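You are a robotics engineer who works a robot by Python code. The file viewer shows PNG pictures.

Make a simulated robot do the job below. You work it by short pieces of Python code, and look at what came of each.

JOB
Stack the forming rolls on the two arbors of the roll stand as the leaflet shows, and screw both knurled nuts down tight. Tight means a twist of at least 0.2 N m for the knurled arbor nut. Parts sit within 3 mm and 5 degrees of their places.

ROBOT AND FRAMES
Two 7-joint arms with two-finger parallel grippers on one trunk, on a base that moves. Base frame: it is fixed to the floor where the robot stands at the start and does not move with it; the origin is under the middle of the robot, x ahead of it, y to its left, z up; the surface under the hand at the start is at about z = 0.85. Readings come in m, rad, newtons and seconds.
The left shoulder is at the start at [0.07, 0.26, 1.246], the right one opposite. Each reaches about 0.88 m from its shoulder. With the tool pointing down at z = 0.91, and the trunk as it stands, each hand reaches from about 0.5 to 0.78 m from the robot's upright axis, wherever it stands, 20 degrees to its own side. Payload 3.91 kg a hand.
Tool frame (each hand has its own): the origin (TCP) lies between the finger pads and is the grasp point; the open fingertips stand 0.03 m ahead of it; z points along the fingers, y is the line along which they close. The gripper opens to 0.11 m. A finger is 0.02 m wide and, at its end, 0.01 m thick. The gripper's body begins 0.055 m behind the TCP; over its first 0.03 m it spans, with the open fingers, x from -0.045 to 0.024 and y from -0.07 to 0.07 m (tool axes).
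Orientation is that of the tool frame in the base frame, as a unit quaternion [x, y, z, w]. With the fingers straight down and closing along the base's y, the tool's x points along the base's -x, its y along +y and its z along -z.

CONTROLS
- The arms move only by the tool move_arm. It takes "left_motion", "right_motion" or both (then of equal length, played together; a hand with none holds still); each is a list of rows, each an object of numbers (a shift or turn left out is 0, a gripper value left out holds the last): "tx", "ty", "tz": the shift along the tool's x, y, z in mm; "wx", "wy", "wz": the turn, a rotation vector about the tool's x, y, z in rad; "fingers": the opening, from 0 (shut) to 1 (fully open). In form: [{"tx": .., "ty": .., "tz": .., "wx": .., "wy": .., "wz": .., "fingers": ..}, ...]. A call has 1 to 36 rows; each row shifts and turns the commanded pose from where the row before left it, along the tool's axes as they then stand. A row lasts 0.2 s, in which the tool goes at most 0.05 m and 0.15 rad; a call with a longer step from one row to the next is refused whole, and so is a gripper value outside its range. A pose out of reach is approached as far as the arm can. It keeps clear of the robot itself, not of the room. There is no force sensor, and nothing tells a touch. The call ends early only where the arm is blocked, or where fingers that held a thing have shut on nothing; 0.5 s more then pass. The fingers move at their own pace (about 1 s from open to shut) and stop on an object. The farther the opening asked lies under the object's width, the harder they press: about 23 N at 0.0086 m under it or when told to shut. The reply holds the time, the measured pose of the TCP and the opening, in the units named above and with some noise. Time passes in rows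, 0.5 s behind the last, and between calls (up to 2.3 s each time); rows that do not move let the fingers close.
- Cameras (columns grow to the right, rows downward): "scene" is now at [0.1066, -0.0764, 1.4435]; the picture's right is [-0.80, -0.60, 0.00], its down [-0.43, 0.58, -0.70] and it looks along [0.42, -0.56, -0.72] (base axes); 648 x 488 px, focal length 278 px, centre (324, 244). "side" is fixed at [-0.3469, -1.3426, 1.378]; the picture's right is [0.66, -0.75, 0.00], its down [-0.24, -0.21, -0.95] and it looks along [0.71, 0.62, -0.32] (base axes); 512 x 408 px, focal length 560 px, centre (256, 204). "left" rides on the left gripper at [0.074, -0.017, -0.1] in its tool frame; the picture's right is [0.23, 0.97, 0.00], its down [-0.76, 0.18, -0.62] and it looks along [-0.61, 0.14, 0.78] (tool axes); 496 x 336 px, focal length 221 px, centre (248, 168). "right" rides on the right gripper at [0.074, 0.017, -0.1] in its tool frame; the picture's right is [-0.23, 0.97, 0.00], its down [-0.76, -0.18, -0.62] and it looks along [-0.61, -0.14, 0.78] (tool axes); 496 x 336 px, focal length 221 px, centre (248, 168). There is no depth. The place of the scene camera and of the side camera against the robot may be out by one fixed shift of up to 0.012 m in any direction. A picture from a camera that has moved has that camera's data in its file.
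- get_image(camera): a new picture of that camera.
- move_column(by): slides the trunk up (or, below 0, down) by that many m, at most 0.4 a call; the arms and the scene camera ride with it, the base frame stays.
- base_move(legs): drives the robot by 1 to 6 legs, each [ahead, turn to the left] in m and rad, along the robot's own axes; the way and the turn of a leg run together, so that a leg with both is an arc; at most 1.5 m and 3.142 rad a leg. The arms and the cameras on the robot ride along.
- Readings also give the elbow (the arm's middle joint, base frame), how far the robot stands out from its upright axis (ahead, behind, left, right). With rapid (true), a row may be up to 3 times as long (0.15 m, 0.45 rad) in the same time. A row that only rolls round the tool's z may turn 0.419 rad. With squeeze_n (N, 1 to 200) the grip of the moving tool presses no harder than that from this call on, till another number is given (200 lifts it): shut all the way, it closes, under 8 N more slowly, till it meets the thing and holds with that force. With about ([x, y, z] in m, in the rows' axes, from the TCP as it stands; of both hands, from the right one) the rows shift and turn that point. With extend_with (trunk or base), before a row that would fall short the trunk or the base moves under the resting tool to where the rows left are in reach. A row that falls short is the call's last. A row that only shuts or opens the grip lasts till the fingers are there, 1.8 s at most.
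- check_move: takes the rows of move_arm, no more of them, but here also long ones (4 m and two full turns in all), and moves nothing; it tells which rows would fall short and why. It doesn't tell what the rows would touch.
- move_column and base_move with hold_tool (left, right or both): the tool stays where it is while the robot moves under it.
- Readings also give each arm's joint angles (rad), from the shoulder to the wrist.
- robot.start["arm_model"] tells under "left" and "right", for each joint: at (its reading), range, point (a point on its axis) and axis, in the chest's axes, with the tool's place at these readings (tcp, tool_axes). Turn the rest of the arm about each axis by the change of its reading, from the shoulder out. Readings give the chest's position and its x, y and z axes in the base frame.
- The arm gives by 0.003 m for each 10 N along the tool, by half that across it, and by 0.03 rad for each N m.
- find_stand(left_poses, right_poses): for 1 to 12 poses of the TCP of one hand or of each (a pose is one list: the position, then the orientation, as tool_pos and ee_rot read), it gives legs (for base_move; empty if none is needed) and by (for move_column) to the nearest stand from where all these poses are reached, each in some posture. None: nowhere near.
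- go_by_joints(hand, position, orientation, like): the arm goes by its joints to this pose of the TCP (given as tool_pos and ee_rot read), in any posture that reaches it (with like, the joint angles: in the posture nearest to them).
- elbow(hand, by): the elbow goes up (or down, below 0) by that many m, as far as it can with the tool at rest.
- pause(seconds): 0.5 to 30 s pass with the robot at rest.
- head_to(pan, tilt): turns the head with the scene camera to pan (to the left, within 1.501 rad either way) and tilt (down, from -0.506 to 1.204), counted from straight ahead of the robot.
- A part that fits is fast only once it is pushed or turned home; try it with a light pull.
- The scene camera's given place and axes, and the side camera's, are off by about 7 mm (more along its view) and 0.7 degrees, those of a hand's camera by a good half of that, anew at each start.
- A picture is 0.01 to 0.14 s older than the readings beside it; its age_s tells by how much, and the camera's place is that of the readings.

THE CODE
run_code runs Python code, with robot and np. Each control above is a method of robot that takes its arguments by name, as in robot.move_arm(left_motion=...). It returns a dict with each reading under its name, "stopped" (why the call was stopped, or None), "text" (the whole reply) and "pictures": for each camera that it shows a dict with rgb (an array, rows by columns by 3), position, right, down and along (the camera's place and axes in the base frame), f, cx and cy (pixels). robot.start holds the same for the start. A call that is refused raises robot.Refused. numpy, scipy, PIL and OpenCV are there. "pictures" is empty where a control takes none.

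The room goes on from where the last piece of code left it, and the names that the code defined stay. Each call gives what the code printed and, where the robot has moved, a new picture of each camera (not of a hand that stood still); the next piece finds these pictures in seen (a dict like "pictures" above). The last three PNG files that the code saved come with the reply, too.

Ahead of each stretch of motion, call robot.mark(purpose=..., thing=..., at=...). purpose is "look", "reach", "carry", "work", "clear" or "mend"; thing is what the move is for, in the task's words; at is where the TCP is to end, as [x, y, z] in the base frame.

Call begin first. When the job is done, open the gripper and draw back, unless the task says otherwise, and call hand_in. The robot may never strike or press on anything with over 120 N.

Request:
begin()

```text
The code runs in /workdir/runs/start0.
time_s: 0.0
left_tool_pos: [0.4538, -0.0535, 1.1543]
left_ee_rot: [-0.001, 1.0, 0.0, 0.0]
left_finger_gap: 0.1101
left_joint angles: [2.316, -0.159, -2.005, 1.623, -0.955, 0.705, -2.869]
left_elbow: [0.349, 0.1712, 1.4895]
right_tool_pos: [0.3932, -0.5012, 1.226]
right_ee_rot: [0.001, 1.0, 0.0, 0.0]
right_finger_gap: 0.11
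right_joint angles: [-0.183, 2.297, 0.298, 1.89, -1.356, 0.686, 2.149]
right_elbow: [0.146, -0.5376, 1.495]
trunk travel left (down, up): [-0.756, 0.184]
robot x, y, heading: [0.0028, -0.0029, -0.002]
stands out: [0.505, 0.284, 0.325, 0.62]
chest position: [-0.0, -0.0004, 1.2459]
chest axes: [[1.0, 0.0, -0.0001], [0.0, 1.0, 0.0003], [0.0001, -0.0003, 1.0]]
head pan, tilt: [-0.932, 0.799]
at 0 s; pictures: scene, right, left, side
```

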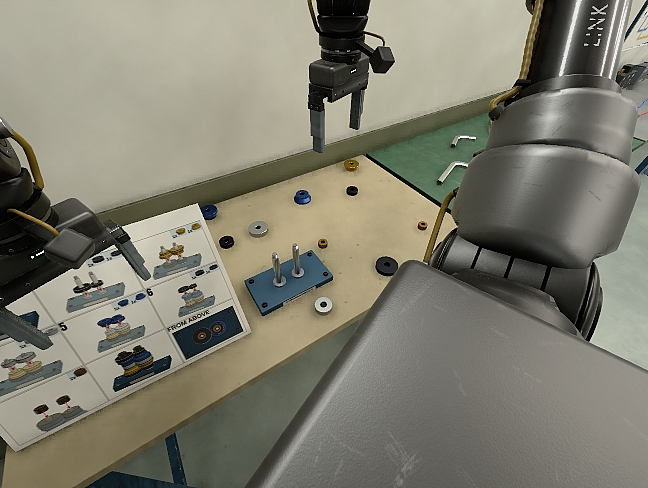

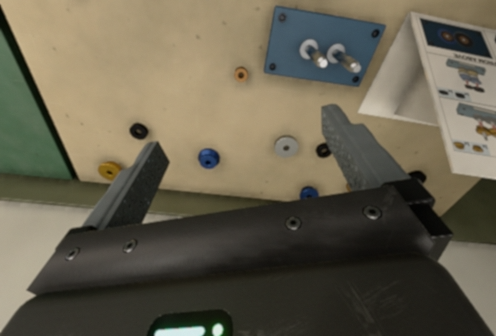

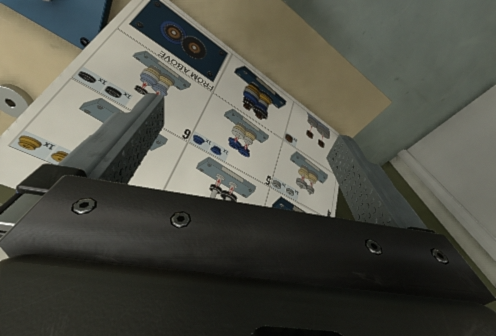

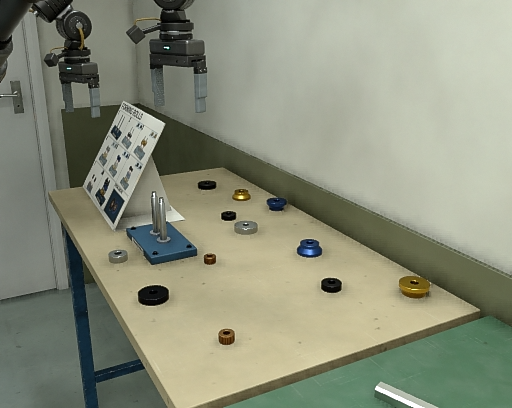

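```python
from PIL import Image
import cv2, os
print(os.getcwd())
print(robot.start.keys())
print(robot.start['text'])
P0=robot.start['pictures']
for k,v in P0.items():
    print(k,{a:(b if a!='rgb' else b.shape) for a,b in v.items()})
print(robot.start['arm_model'])
def save(img,name,box=None,s=3):
    a=img['rgb'] if isinstance(img,dict) else img
    im=Image.fromarray(np.asarray(a).astype(np.uint8))
    if box: im=im.crop(box)
    im=im.resize((int(im.width*s),int(im.height*s)),Image.BICUBIC)
    im.save(name)
save(P0['scene'],'a.png',(0,190,280,460),4)
save(P0['left'],'b.png',(0,0,400,240),3)
save(P0['side'],'c.png',(60,90,460,370),3)
```

```text
/workdir/runs/start0
dict_keys(['stopped', 'text', 'time_s', 'left_tool_pos', 'left_ee_rot', 'left_finger_gap', 'left_joint angles', 'left_elbow', 'right_tool_pos', 'right_ee_rot', 'right_finger_gap', 'right_joint angles', 'right_elbow', 'trunk travel left (down, up)', 'robot x, y, heading', 'stands out', 'chest position', 'chest axes', 'head pan, tilt', 'pictures', 'arm_model'])
time_s: 0.0
left_tool_pos: [0.4538, -0.0535, 1.1543]
left_ee_rot: [-0.001, 1.0, 0.0, 0.0]
left_finger_gap: 0.1101
left_joint angles: [2.316, -0.159, -2.005, 1.623, -0.955, 0.705, -2.869]
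left_elbow: [0.349, 0.1712, 1.4895]
right_tool_pos: [0.3932, -0.5012, 1.226]
right_ee_rot: [0.001, 1.0, 0.0, 0.0]
right_finger_gap: 0.11
right_joint angles: [-0.183, 2.297, 0.298, 1.89, -1.356, 0.686, 2.149]
right_elbow: [0.146, -0.5376, 1.495]
trunk travel left (down, up): [-0.756, 0.184]
robot x, y, heading: [0.0028, -0.0029, -0.002]
stands out: [0.505, 0.284, 0.325, 0.62]
chest position: [-0.0, -0.0004, 1.2459]
chest axes: [[1.0, 0.0, -0.0001], [0.0, 1.0, 0.0003], [0.0001, -0.0003, 1.0]]
head pan, tilt: [-0.932, 0.799]
scene {'position': array([ 0.1066, -0.0764,  1.4435]), 'right': array([-0.803, -0.596,  0.   ]), 'down': array([-0.4271,  0.5754, -0.6975]), 'along': array([ 0.4157, -0.5601, -0.7166]), 'f': 278.5, 'cx': 324.0, 'cy': 244.0, 'age_s': 0.018, 'rgb': (488, 648, 3)}
right {'position': array([ 0.3188, -0.4848,  1.3249]), 'right': array([ 0.2258,  0.9741, -0.0014]), 'down': array([ 0.7614, -0.1756,  0.624 ]), 'along': array([ 0.6076, -0.1419, -0.7814]), 'f': 220.6, 'cx': 248.0, 'cy': 168.0, 'age_s': 0.022, 'rgb': (336, 496, 3)}
left {'position': array([ 0.38  , -0.0706,  1.2544]), 'right': array([-2.269e-01,  9.739e-01,  7.000e-04]), 'down': array([0.7619, 0.1771, 0.623 ]), 'along': array([ 0.6066,  0.142 , -0.7822]), 'f': 220.6, 'cx': 248.0, 'cy': 168.0, 'age_s': 0.018, 'rgb': (336, 496, 3)}
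side {'position': array([-0.3469, -1.3426,  1.378 ]), 'right': array([ 0.6563, -0.7545,  0.    ]), 'down': array([-0.245 , -0.2131, -0.9458]), 'along': array([ 0.7136,  0.6207, -0.3247]), 'f': 560.5, 'cx': 256.0, 'cy': 204.0, 'age_s': 0.015, 'rgb': (408, 512, 3)}
{'left': {'at': [2.31658, -0.15917, -2.00469, 1.62263, -0.95435, 0.70546, -2.8695], 'range': [[-1.15192, 2.96706], [-0.40143, 2.56563], [-2.56563, 2.56563], [0.03491, 2.51327], [-1.46608, 1.46608], [-2.00713, 2.00713], [-3.00197, 3.00197]], 'point': [[0.0698, 0.1881, 0.0], [0.0698, 0.2605, 0.0], [0.1522, 0.2425, 0.0761], [0.3498, 0.1728, 0.241], [0.4055, -0.0393, 0.1588], [0.4539, -0.0528, 0.0998], [0.4539, -0.0528, 0.0448]], 'axis': [[0.0, -1.0, 0.0003], [-0.6786, 0.0002, 0.7345], [-0.7252, 0.1584, -0.6701], [0.6647, 0.415, -0.6213], [-0.7336, 0.2047, -0.6481], [0.2686, 0.9632, 0.0001], [0.0003, -0.0002, 1.0]], 'slides': [False, False, False, False, False, False, False], 'tcp': [0.4538, -0.0528, -0.0902], 'tool_axes': [[-1.0, -0.0002, 0.0003], [-0.0002, 1.0, 0.0002], [-0.0003, 0.0002, -1.0]]}, 'right': {'at': [-0.18309, 2.29738, 0.2981, 1.89019, -1.35525, 0.68557, 2.14833], 'range': [[-1.15192, 2.96706], [-0.40143, 2.56563], [-2.56563, 2.56563], [0.03491, 2.51327], [-1.46608, 1.46608], [-2.00713, 2.00713], [-3.00197, 3.00197]], 'point': [[0.0698, -0.1875, 0.0001], [0.0698, -0.2598, 0.0001], [0.0835, -0.3447, 0.0743], [0.146, -0.5366, 0.2487], [0.3661, -0.4592, 0.2299], [0.393, -0.5004, 0.1699], [0.393, -0.5004, 0.1149]], 'axis': [[0.0, -1.0, 0.0003], [-0.9833, 0.0, 0.182], [0.1209, -0.7473, 0.6534], [-0.1588, 0.6352, 0.7559], [0.4225, -0.6483, 0.6335], [0.8378, 0.546, 0.0], [0.0002, -0.0003, -1.0]], 'slides': [False, False, False, False, False, False, False], 'tcp': [0.393, -0.5004, -0.0201], 'tool_axes': [[-1.0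, 0.0, -0.0002], [0.0, 1.0, -0.0003], [0.0002, -0.0003, -1.0]]}}
at 0 s; pictures: a.png, b.png, c.png
```

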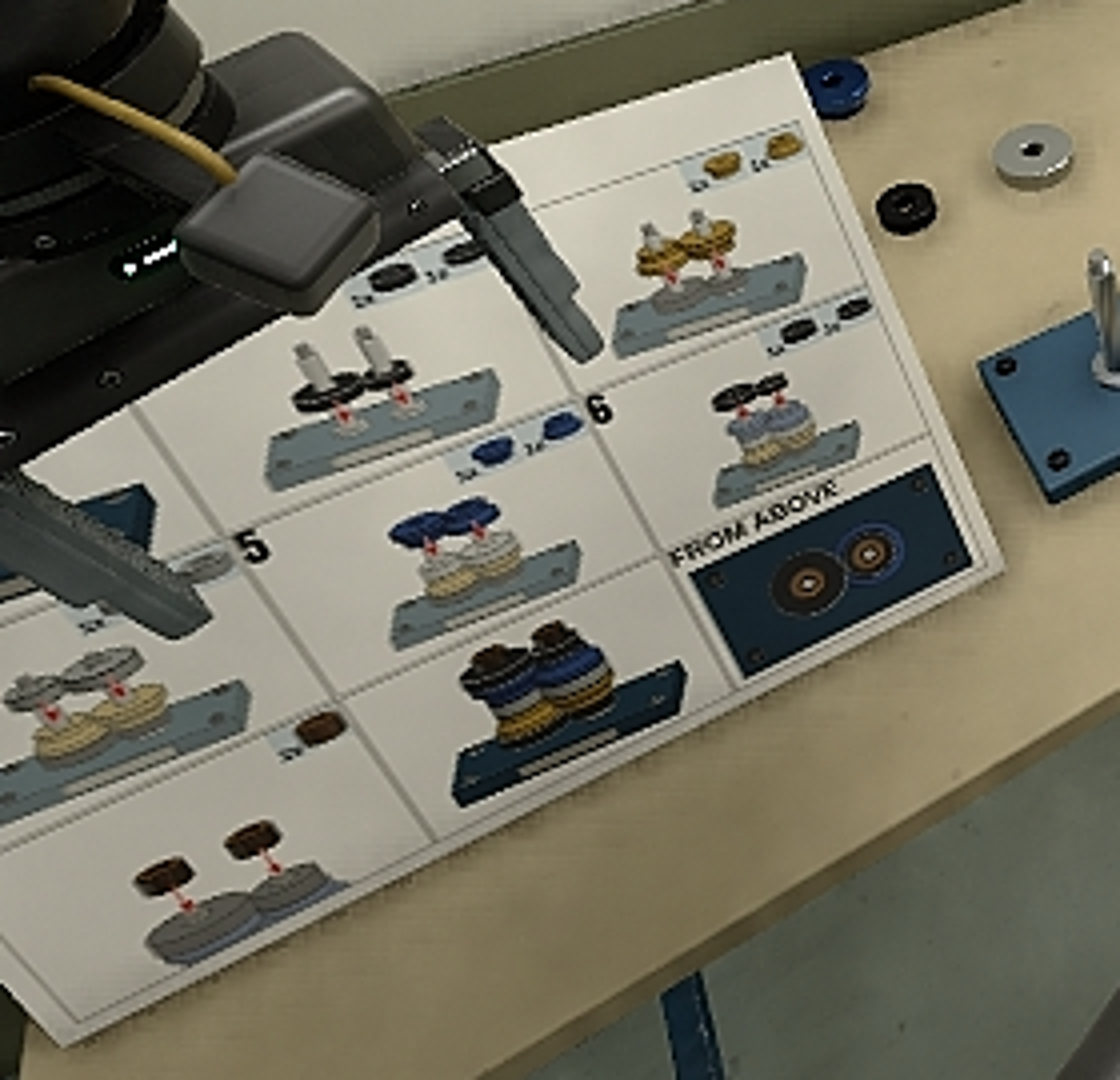

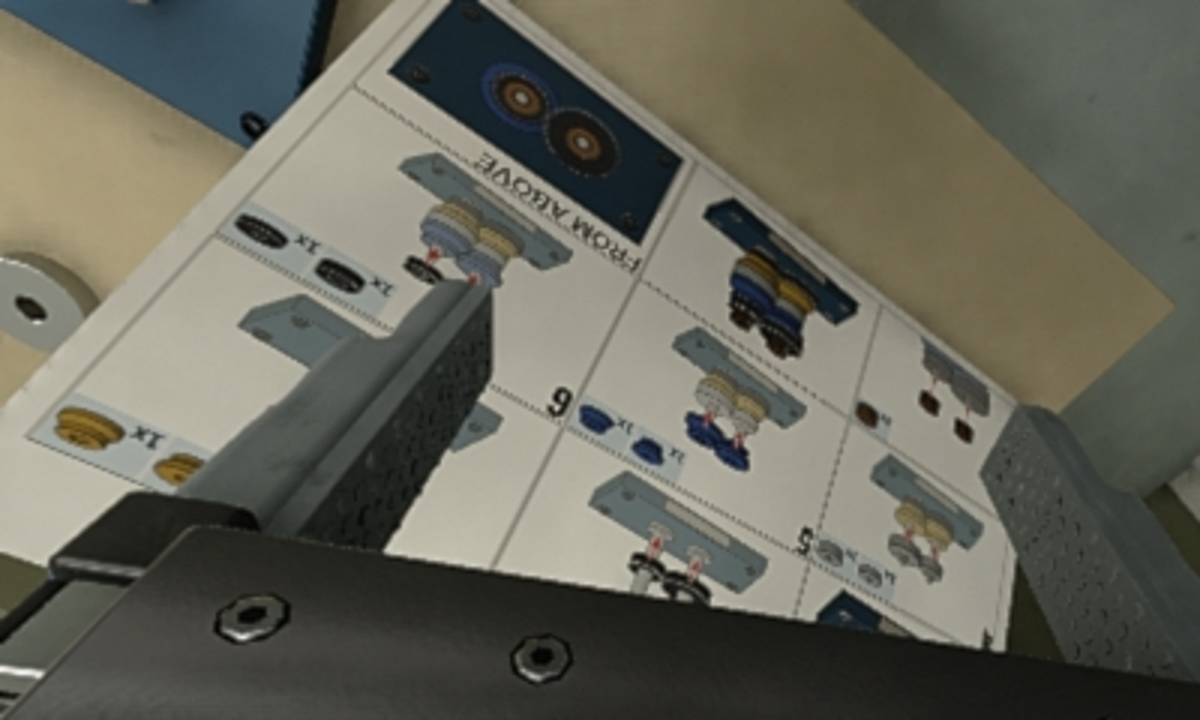

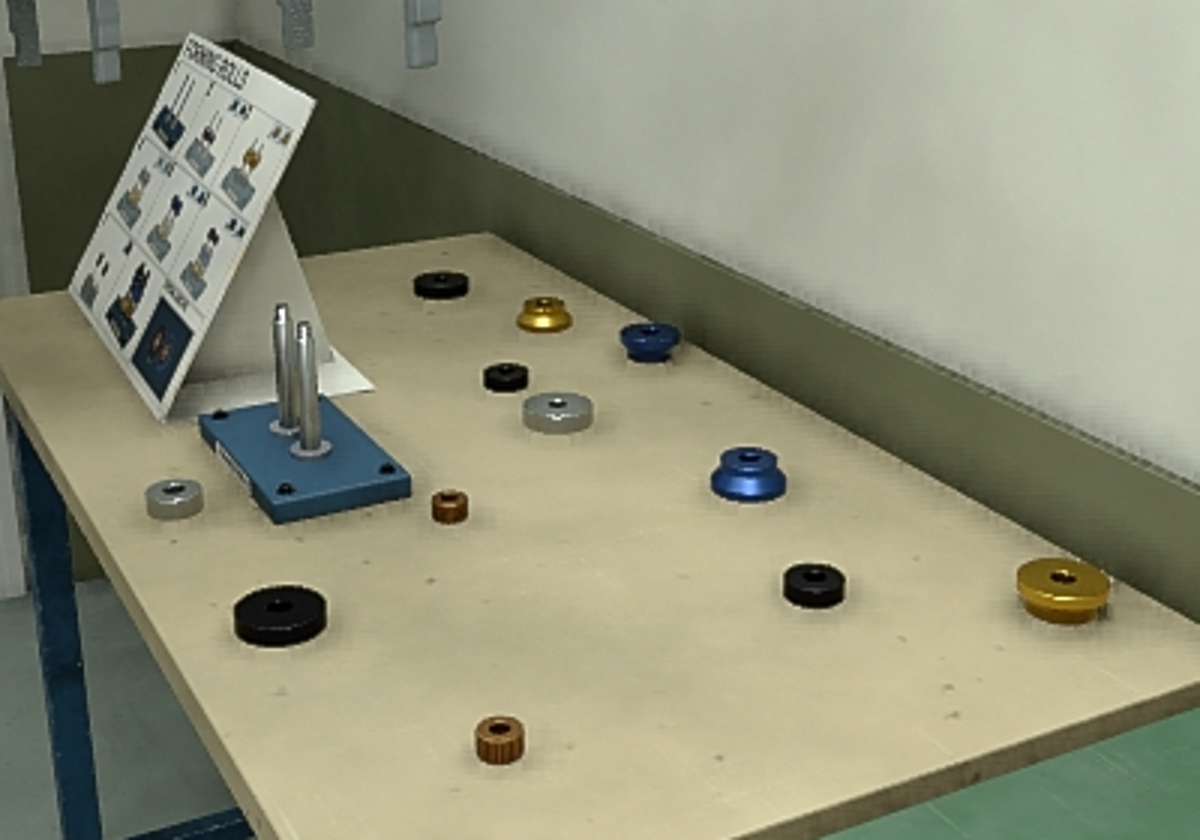

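```python
import time
def grab(cam,n=1):
    acc=None
    for i in range(n):
        r=robot.get_image(camera=cam)
        p=r['pictures'][cam]
        a=p['rgb'].astype(np.float32)
        acc=a if acc is None else acc+a
    p=dict(p); p['rgb']=acc/n
    return p
t=time.time()
r=robot.get_image(camera='scene'); print(r['text'])
S={c:grab(c,8) for c in ['scene','side','left','right']}
print(time.time()-t)
def ray(p,u,v):
    d=np.array(p['along'])+np.array(p['right'])*(u-p['cx'])/p['f']+np.array(p['down'])*(v-p['cy'])/p['f']
    return np.array(p['position']),d/np.linalg.norm(d)
def onz(p,u,v,z):
    o,d=ray(p,u,v); return o+d*(z-o[2])/d[2]
def proj(p,X):
    X=np.asarray(X,float)-np.array(p['position'])
    z=X@np.array(p['along'])
    return np.stack([p['cx']+p['f']*(X@np.array(p['right']))/z,p['cy']+p['f']*(X@np.array(p['down']))/z],-1)
def tri(obs):
    A=np.zeros((3,3));b=np.zeros(3)
    for p,u,v in obs:
        o,d=ray(p,u,v);M=np.eye(3)-np.outer(d,d);A+=M;b+=M@o
    X=np.linalg.solve(A,b)
    return X,[np.round(proj(p,X)-[u,v],1) for p,u,v in obs]
def save(img,name,box=None,s=3,gamma=1.0,grid=0):
    a=img['rgb'] if isinstance(img,dict) else img
    a=np.clip(np.asarray(a,float),0,255)
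    a=(255*(a/255)**gamma).astype(np.uint8)
    im=Image.fromarray(a)
    if box is None: box=(0,0,im.width,im.height)
    im=im.crop(box)
    im=im.resize((int(im.width*s),int(im.height*s)),Image.BICUBIC)
    if grid:
        from PIL import ImageDraw
        d=ImageDraw.Draw(im)
        for x in range((box[0]//grid+1)*grid,box[2],grid):
            X=(x-box[0])*s; d.line([X,0,X,8],fill=(255,0,0)); d.text((X+2,8),str(x),fill=(255,0,0))
        for y in range((box[1]//grid+1)*grid,box[3],grid):
            Y=(y-box[1])*s; d.line([0,Y,8,Y],fill=(255,0,0)); d.text((10,Y-5),str(y),fill=(255,0,0))
    im.save(name)
save(S['scene'],'a.png',(190,145,440,330),5,grid=10)
save(S['side'],'b.png',(100,170,300,310),6,gamma=.8,grid=10)
save(S['side'],'c.png',(200,220,440,360),5,gamma=.8,grid=10)
```

```text
taken
11.055429220199585
at 0 s; pictures: a.png, b.png, c.png
```

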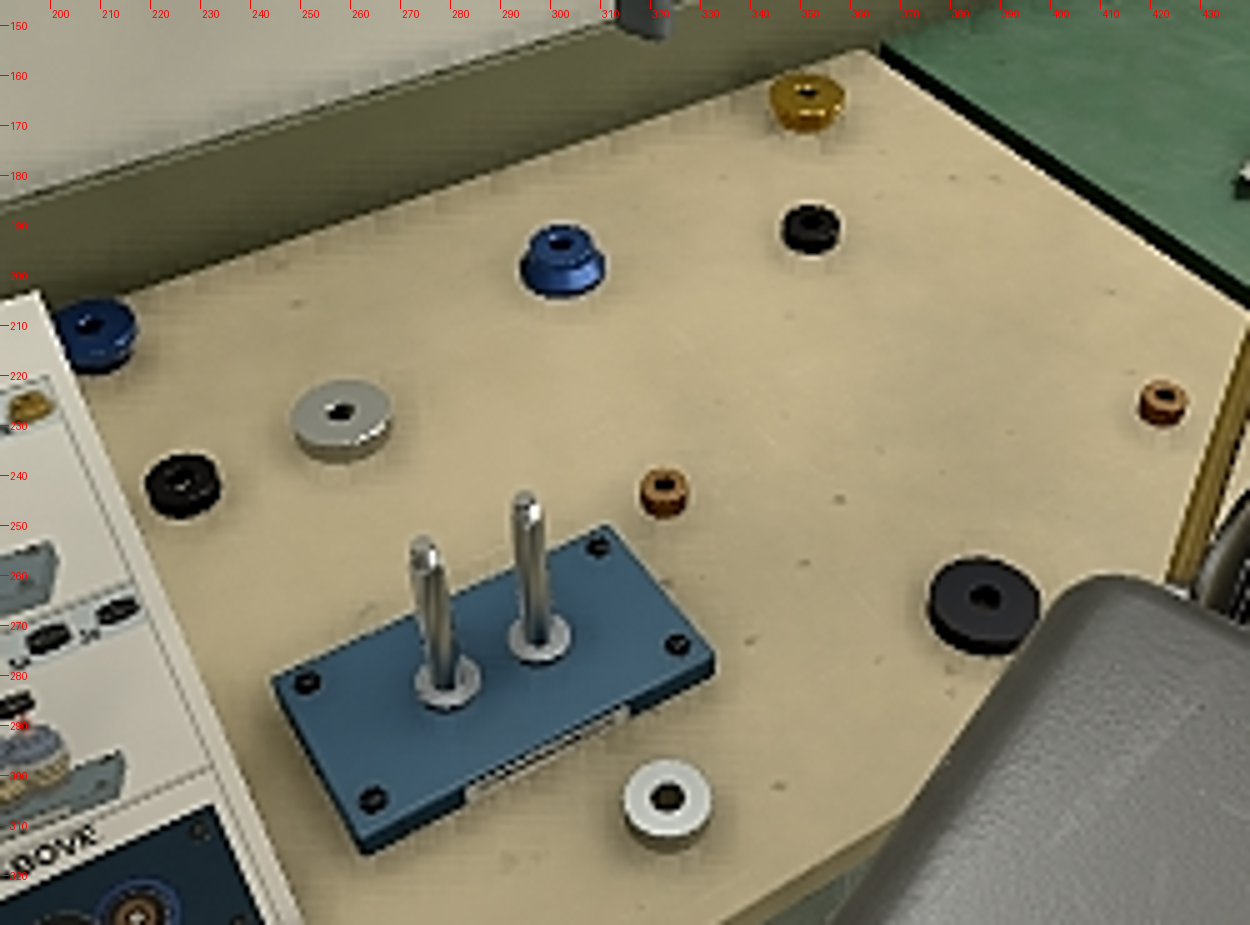

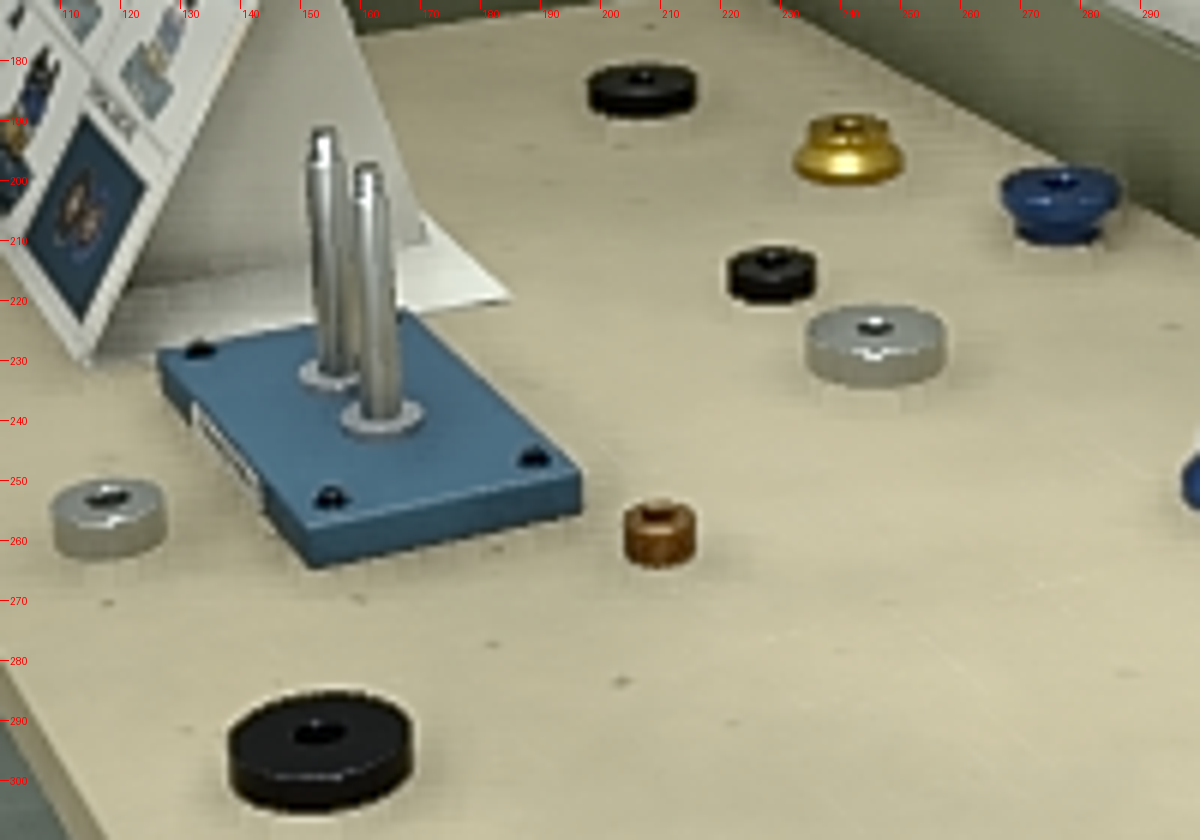

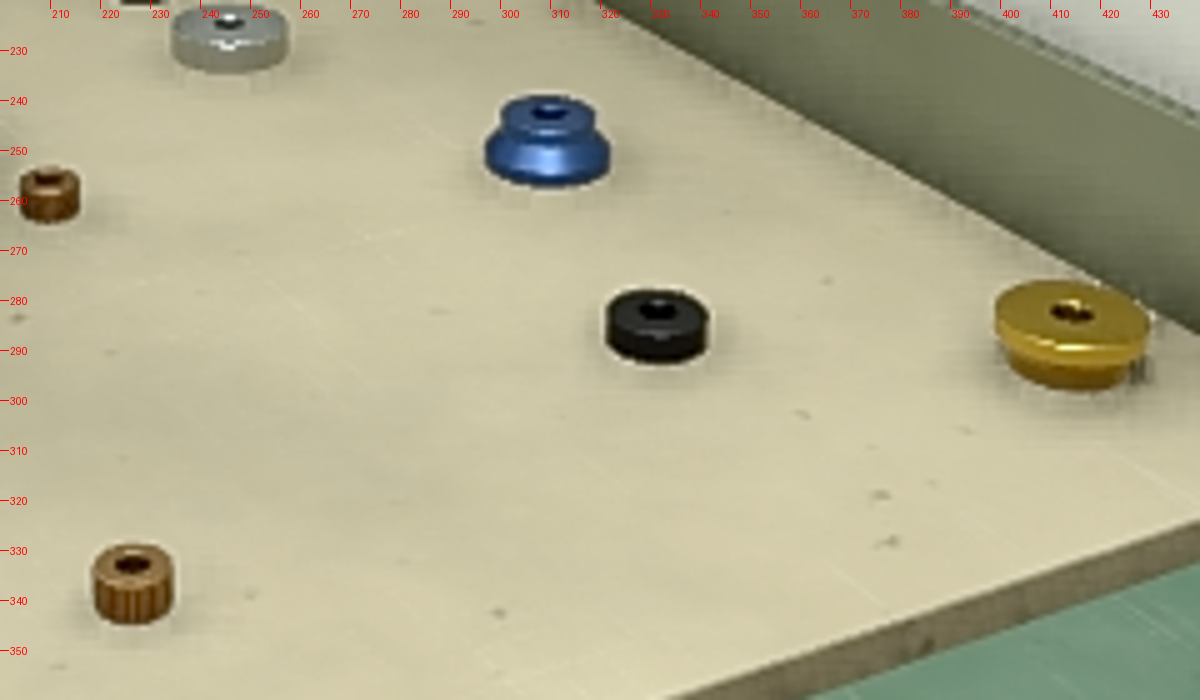

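```python
sc,sd,rt,lf=S['scene'],S['side'],S['right'],S['left']
pts={
'arbL':[(sc,274.8,253.5),(sd,153.8,191.5)],
'arbR':[(sc,295.2,244.5),(sd,161.2,197.5)],
'silS':[(sc,323.5,304.3),(sd,118,253)],
'silL':[(sc,258,227.3),(sd,245.8,224.5)],
'blkS1':[(sc,226.3,241),(sd,228.6,213.5)],
'blkS2':[(sc,352.2,189.5),(sd,331.6,282.2)],
'blkL1':[(sc,387,264.4),(sd,153.3,292)],
'blueA':[(sc,302.3,193.6),(sd,309.7,242.5)],
'blueV':[(sc,208,209.8),(sd,276.8,200.5)],
'goldV':[(sc,351.4,163.6),(sd,414.4,282.4)],
'nut1':[(sc,323,242),(sd,209.8,255.7)],
'nut2':[(sc,422.8,224),(sd,226.4,333)],
'scr1':[(sc,264.5,305),(sd,133.3,228)],
'scr2':[(sc,325.5,274),(sd,155.2,252.7)],
'scr3':[(sc,309.6,254.4),(sd,189.2,246.2)],
'leafTR':[(sc,197.6,203.3),(sd,165.3,123.3)],
'leafBR':[(sc,251,332.5),(sd,114.3,231)],
}
for k,v in pts.items():
    X,e=tri(v);print(k,np.round(X,4),e)
save(rt,'a.png',(80,0,440,210),3.5,gamma=.8,grid=10)
save(sd,'b.png',(70,90,190,240),8,grid=10)
```

```text
arbL [ 0.4402 -0.3447  0.9829] [array([0.6, 1.5]), array([ 1. , -1.1])]
arbR [ 0.4221 -0.3929  0.9831] [array([0.6, 1.4]), array([ 1. , -1.1])]
silS [ 0.3175 -0.3611  0.8714] [array([0.7, 1.2]), array([ 1.2, -0.9])]
silL [ 0.6357 -0.4569  0.8726] [array([0.5, 1.2]), array([ 1. , -1.3])]
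blkS1 [ 0.6702 -0.3634  0.8698] [array([0.4, 1. ]), array([ 0.7, -1. ])]
blkS2 [ 0.5151 -0.7961  0.87  ] [array([0.4, 1.1]), array([ 1.2, -1.7])]
blkL1 [ 0.2545 -0.5616  0.8697] [array([0.7, 1.3]), array([ 1.6, -1.2])]
blueA [ 0.6293 -0.6594  0.8819] [array([0.4, 1.2]), array([ 1.1, -1.6])]
blueV [ 0.8134 -0.4134  0.8824] [array([0.5, 1.3]), array([ 0.8, -1.4])]
goldV [ 0.6046 -0.929   0.8798] [array([0.3, 1.1]), array([ 1.1, -1.8])]
nut1 [ 0.4415 -0.5252  0.8719] [array([0.5, 1.1]), array([ 1.1, -1.2])]
nut2 [ 0.2411 -0.7698  0.8713] [array([0.7, 1.3]), array([ 2. , -1.9])]
scr1 [ 0.4251 -0.2748  0.8771] [array([0.5, 1.1]), array([ 0.9, -0.8])]
scr2 [ 0.3645 -0.4327  0.8775] [array([0.6, 1.1]), array([ 1.1, -1. ])]
scr3 [ 0.4393 -0.4612  0.8772] [array([0.5, 1.1]), array([ 1.1, -1.1])]
leafTR [ 0.5456 -0.2711  1.1194] [array([0.7, 1.6]), array([ 0.6, -1.1])]
leafBR [ 0.4107 -0.2136  0.857 ] [array([0.4, 1. ]), array([ 0.8, -0.6])]
at 0 s; pictures: a.png, b.png
```

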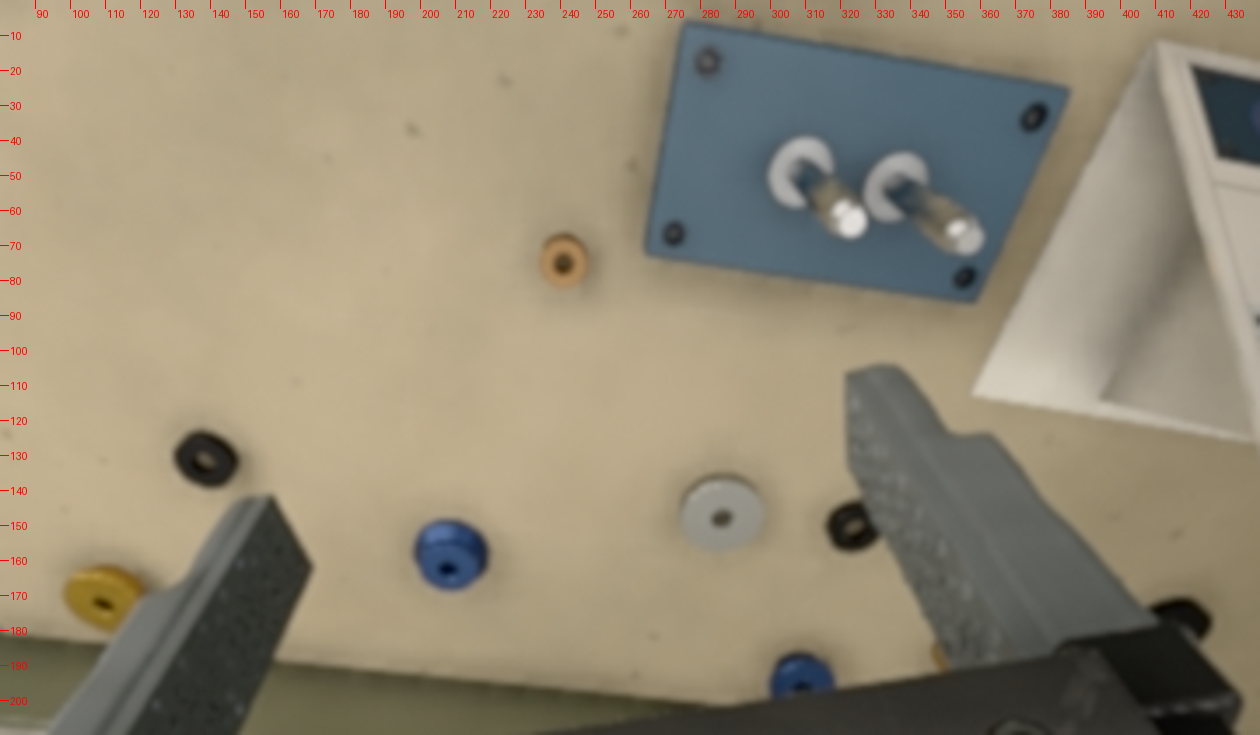

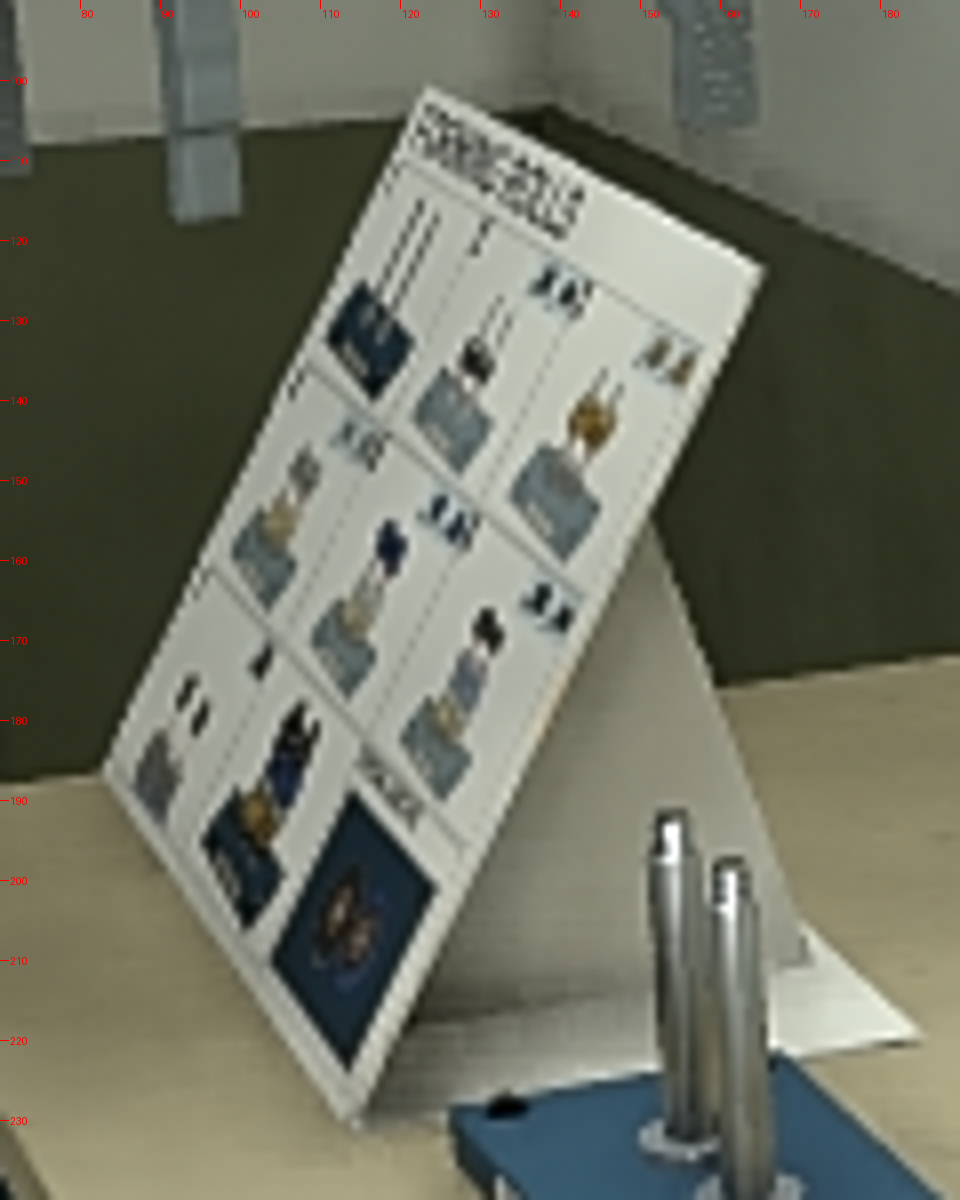

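```python
BL,e=tri([(sc,16,451.8),(sd,82.8,186.3)]);print(BL,e)
TR=tri(pts['leafTR'])[0];BR=tri(pts['leafBR'])[0]
TL=BL+TR-BR;print(TL,proj(sd,TL),np.linalg.norm(BL-BR),np.linalg.norm(TR-BR))
def rect(p,box=(0,0,1,1),ppm=4000):
    W=np.linalg.norm(BL-BR);H=np.linalg.norm(TR-BR)
    a=np.arange(box[0],box[2],1/(W*ppm));b=np.arange(box[1],box[3],1/(H*ppm))
    A,B=np.meshgrid(a,b)
    X=TL+A[...,None]*(TR-TL)+B[...,None]*(BL-TL)
    uv=proj(p,X).astype(np.float32)-0.5
    return cv2.remap(p['rgb'].astype(np.float32),uv[...,0],uv[...,1],cv2.INTER_CUBIC)
save(rect(sc),'a.png',s=1,gamma=.8)
save(rect(lf),'b.png',s=1,gamma=.7)
```

```text
[0.56874302 0.17320352 0.85962222] [array([0.4, 1.3]), array([ 0.6, -0.4])]
[0.70369253 0.11563087 1.12193091] [123.53822579  98.87909547] 0.4178232161118445 0.3005525356632562
at 0 s; pictures: a.png, b.png
```

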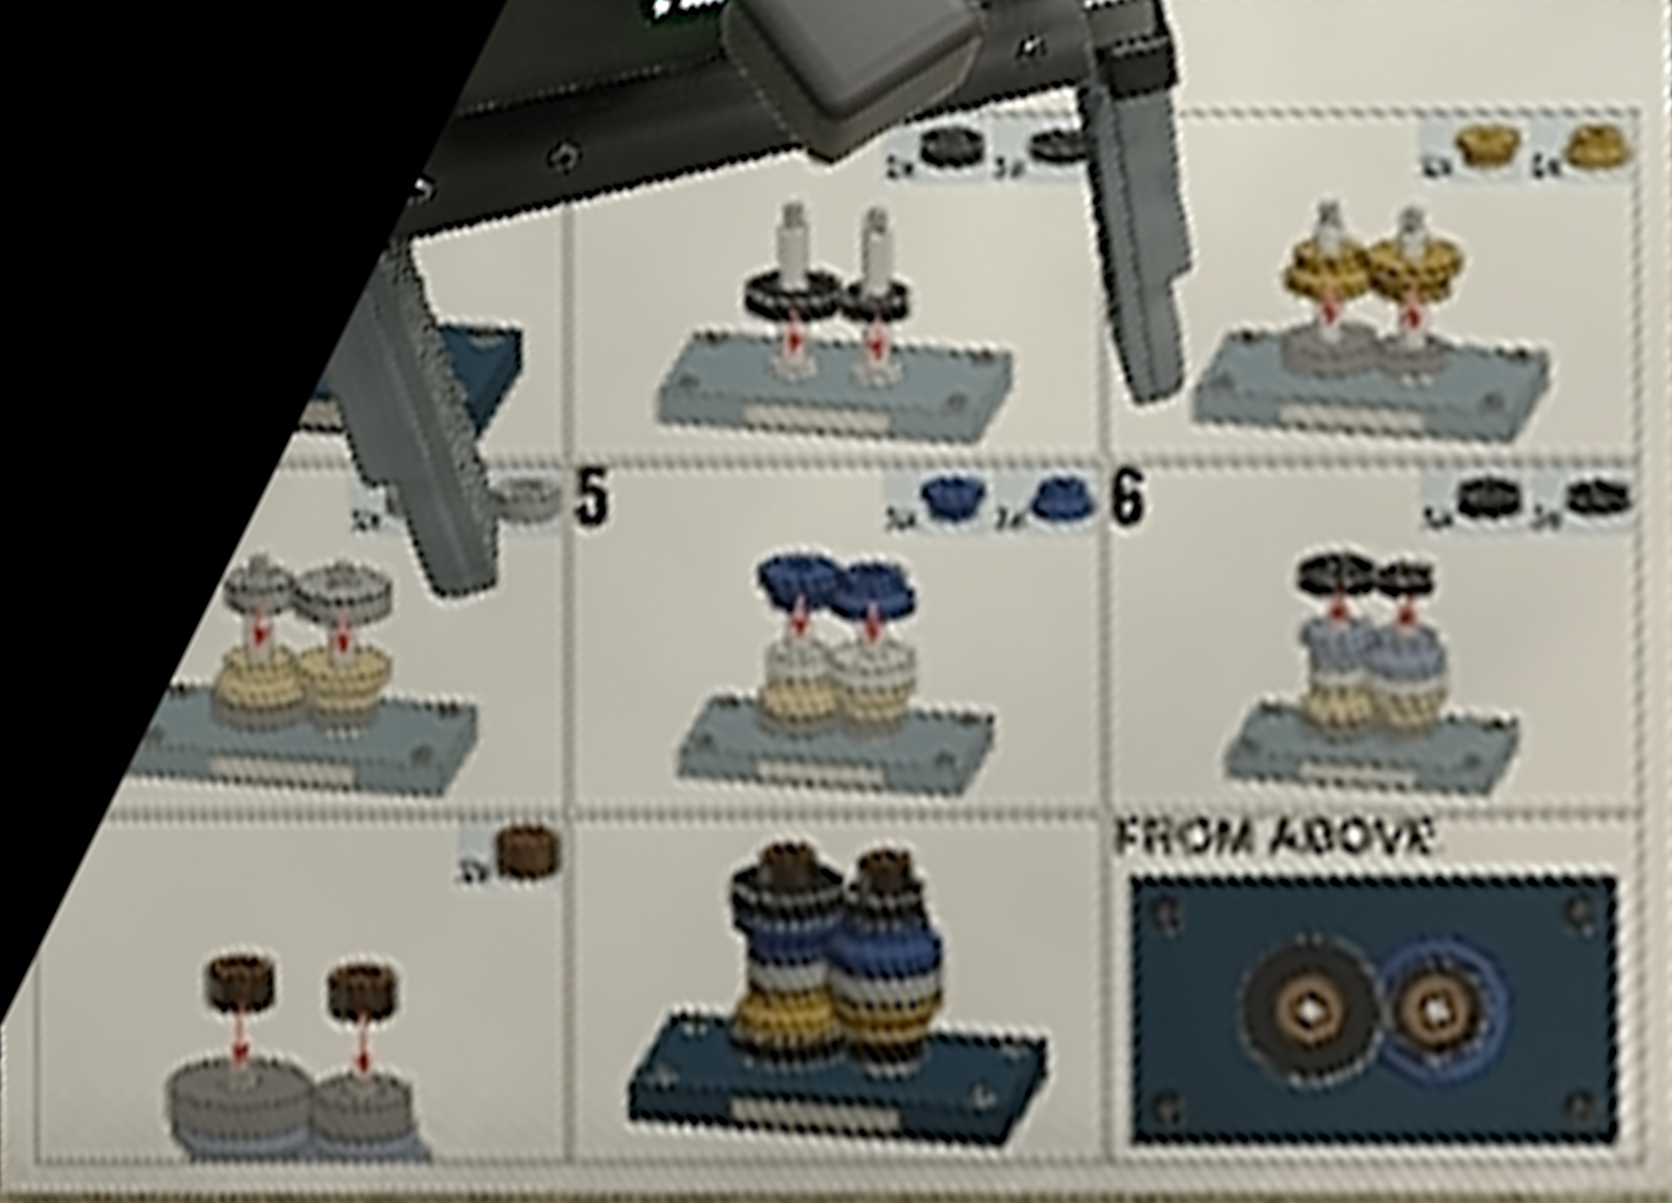

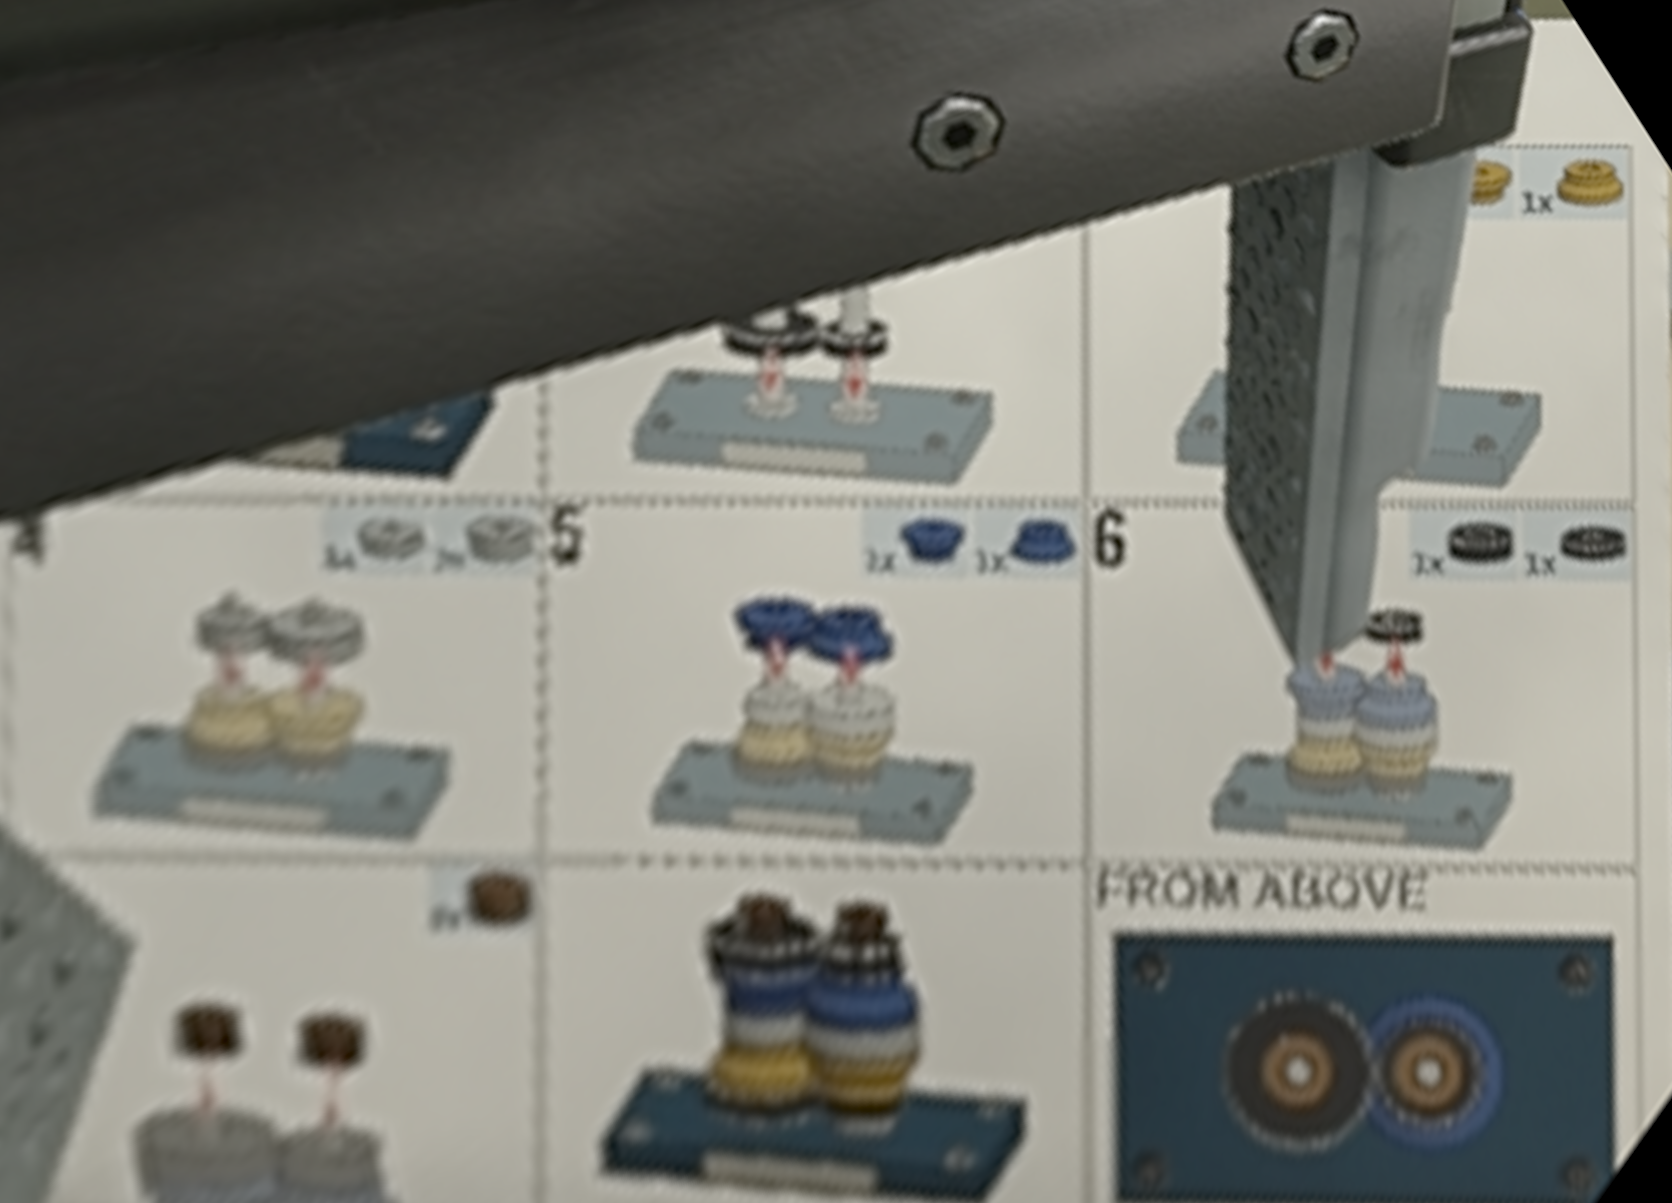

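```python
X0={k:tri(v)[0] for k,v in pts.items()}
X0['blkL2']=onz(sd,207,183,0.870+0.003); X0['blkL2']=onz(sd,207+.7,183-1,0.870)
X0['goldA']=onz(sd,241.3+.7,190.5-1.1,0.881)
uu=X0['scr1']-X0['scr2'];uu[2]=0;uu/=np.linalg.norm(uu);nn=np.array([uu[1],-uu[0],0]);print(uu,nn,np.degrees(np.arctan2(nn[1],nn[0])))
def nu(X): return np.round([np.dot(X,nn),np.dot(X,uu),X[2]],4)
wid={'blkL1':(138,168.8),'blkL2':(198,216.2),'blkS1':(221.2,236.2),'blkS2':(321.2,341.9),'silS':(108.6,127.7),'silL':(234.2,257.8),'goldA':(232.2,250.5),'goldV':(398.8,430),'blueA':(297,322),'blueV':(266.8,286.5),'nut1':(204,216),'nut2':(218.7,234.7)}
for k,X in X0.items():
    w=''
    if k in wid:
        d=(X-sd['position'])@sd['along']; a=(np.mean(wid[k])-256)/sd['f']
        w=round((wid[k][1]-wid[k][0])*d/sd['f']/np.sqrt(1+a*a)*1000,1)
    print(k,np.round(X,3),nu(X),w)
print('leaf',nu(BL),nu(TL))
for nm,(p,u,v,z) in dict(tFL=(sd,49,191,.857),tBL=(sd,224,167.5,.857),tBR=(sd,480,308,.857),tF=(sd,165,400,.857),tF2=(sc,340,326,.857),tF3=(sc,100,470,.857),leafbase=(sd,185,219.5,.858),leafbase2=(rt,358,112.5,.858),ch1=(sc,245,488,1.32),ch2=(sc,402,265,1.32)).items():
    X=onz(p,u,v,z);print(nm,np.round(X,3),nu(X))
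save(sc,'a.png',(280,0,420,170),6,gamma=.7,grid=10)
save(sd,'b.png',(0,0,230,130),5,gamma=.7,grid=10)
save(sd,'c.png',(0,180,200,408),4,gamma=.7,grid=10)
```

```text
[0.35809627 0.93368467 0.        ] [ 0.93368467 -0.35809627  0.        ] -20.98332738245111
arbL [ 0.44  -0.345  0.983] [ 0.5344 -0.1642  0.9829] 
arbR [ 0.422 -0.393  0.983] [ 0.5348 -0.2157  0.9831] 
silS [ 0.317 -0.361  0.871] [ 0.4257 -0.2235  0.8714] 41.3
silL [ 0.636 -0.457  0.873] [ 0.7572 -0.199   0.8726] 59.6
blkS1 [ 0.67  -0.363  0.87 ] [ 0.7559 -0.0993  0.8698] 40.1
blkS2 [ 0.515 -0.796  0.87 ] [ 0.766  -0.5589  0.87  ] 41.0
blkL1 [ 0.255 -0.562  0.87 ] [ 0.4387 -0.4332  0.8697] 58.3
blueA [ 0.629 -0.659  0.882] [ 0.8237 -0.3903  0.8819] 56.9
blueV [ 0.813 -0.413  0.882] [ 0.9075 -0.0947  0.8824] 55.0
goldV [ 0.605 -0.929  0.88 ] [ 0.8972 -0.6509  0.8798] 58.8
nut1 [ 0.442 -0.525  0.872] [ 0.6003 -0.3322  0.8719] 26.3
nut2 [ 0.241 -0.77   0.871] [ 0.5008 -0.6324  0.8713] 26.8
scr1 [ 0.425 -0.275  0.877] [ 0.4953 -0.1043  0.8771] 
scr2 [ 0.364 -0.433  0.877] [ 0.4953 -0.2735  0.8775] 
scr3 [ 0.439 -0.461  0.877] [ 0.5754 -0.2733  0.8772] 
leafTR [ 0.546 -0.271  1.119] [ 0.6065 -0.0578  1.1194] 
leafBR [ 0.411 -0.214  0.857] [ 0.4599 -0.0523  0.857 ] 
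blkL2 [ 0.831 -0.117  0.87 ] [0.8174 0.1887 0.87  ] 57.1
goldA [ 0.818 -0.274  0.881] [0.8623 0.0372 0.881 ] 54.1
leaf [0.469  0.3654 0.8596] [0.6156 0.36   1.1219]
tFL [0.474 0.214 0.857] [0.3659 0.369  0.857 ]
tBL [ 1.024e+00 -1.000e-03  8.570e-01] [0.9559 0.3658 0.857 ]
tBR [ 0.622 -1.051  0.857] [ 0.9574 -0.7588  0.857 ]
tF [ 0.068 -0.811  0.857] [ 0.3535 -0.7331  0.857 ]
tF2 [ 0.262 -0.347  0.857] [ 0.3685 -0.23    0.857 ]
tF3 [0.434 0.1   0.857] [0.3689 0.2488 0.857 ]
leafbase [ 0.577 -0.29   0.858] [ 0.6429 -0.0637  0.858 ]
leafbase2 [ 0.582 -0.292  0.858] [ 0.6476 -0.0643  0.858 ]
ch1 [ 0.132 -0.066  1.32 ] [ 0.1465 -0.0144  1.32  ]
ch2 [ 0.132 -0.186  1.32 ] [ 0.19   -0.1265  1.32  ]
at 0 s; pictures: a.png, b.png, c.png
```

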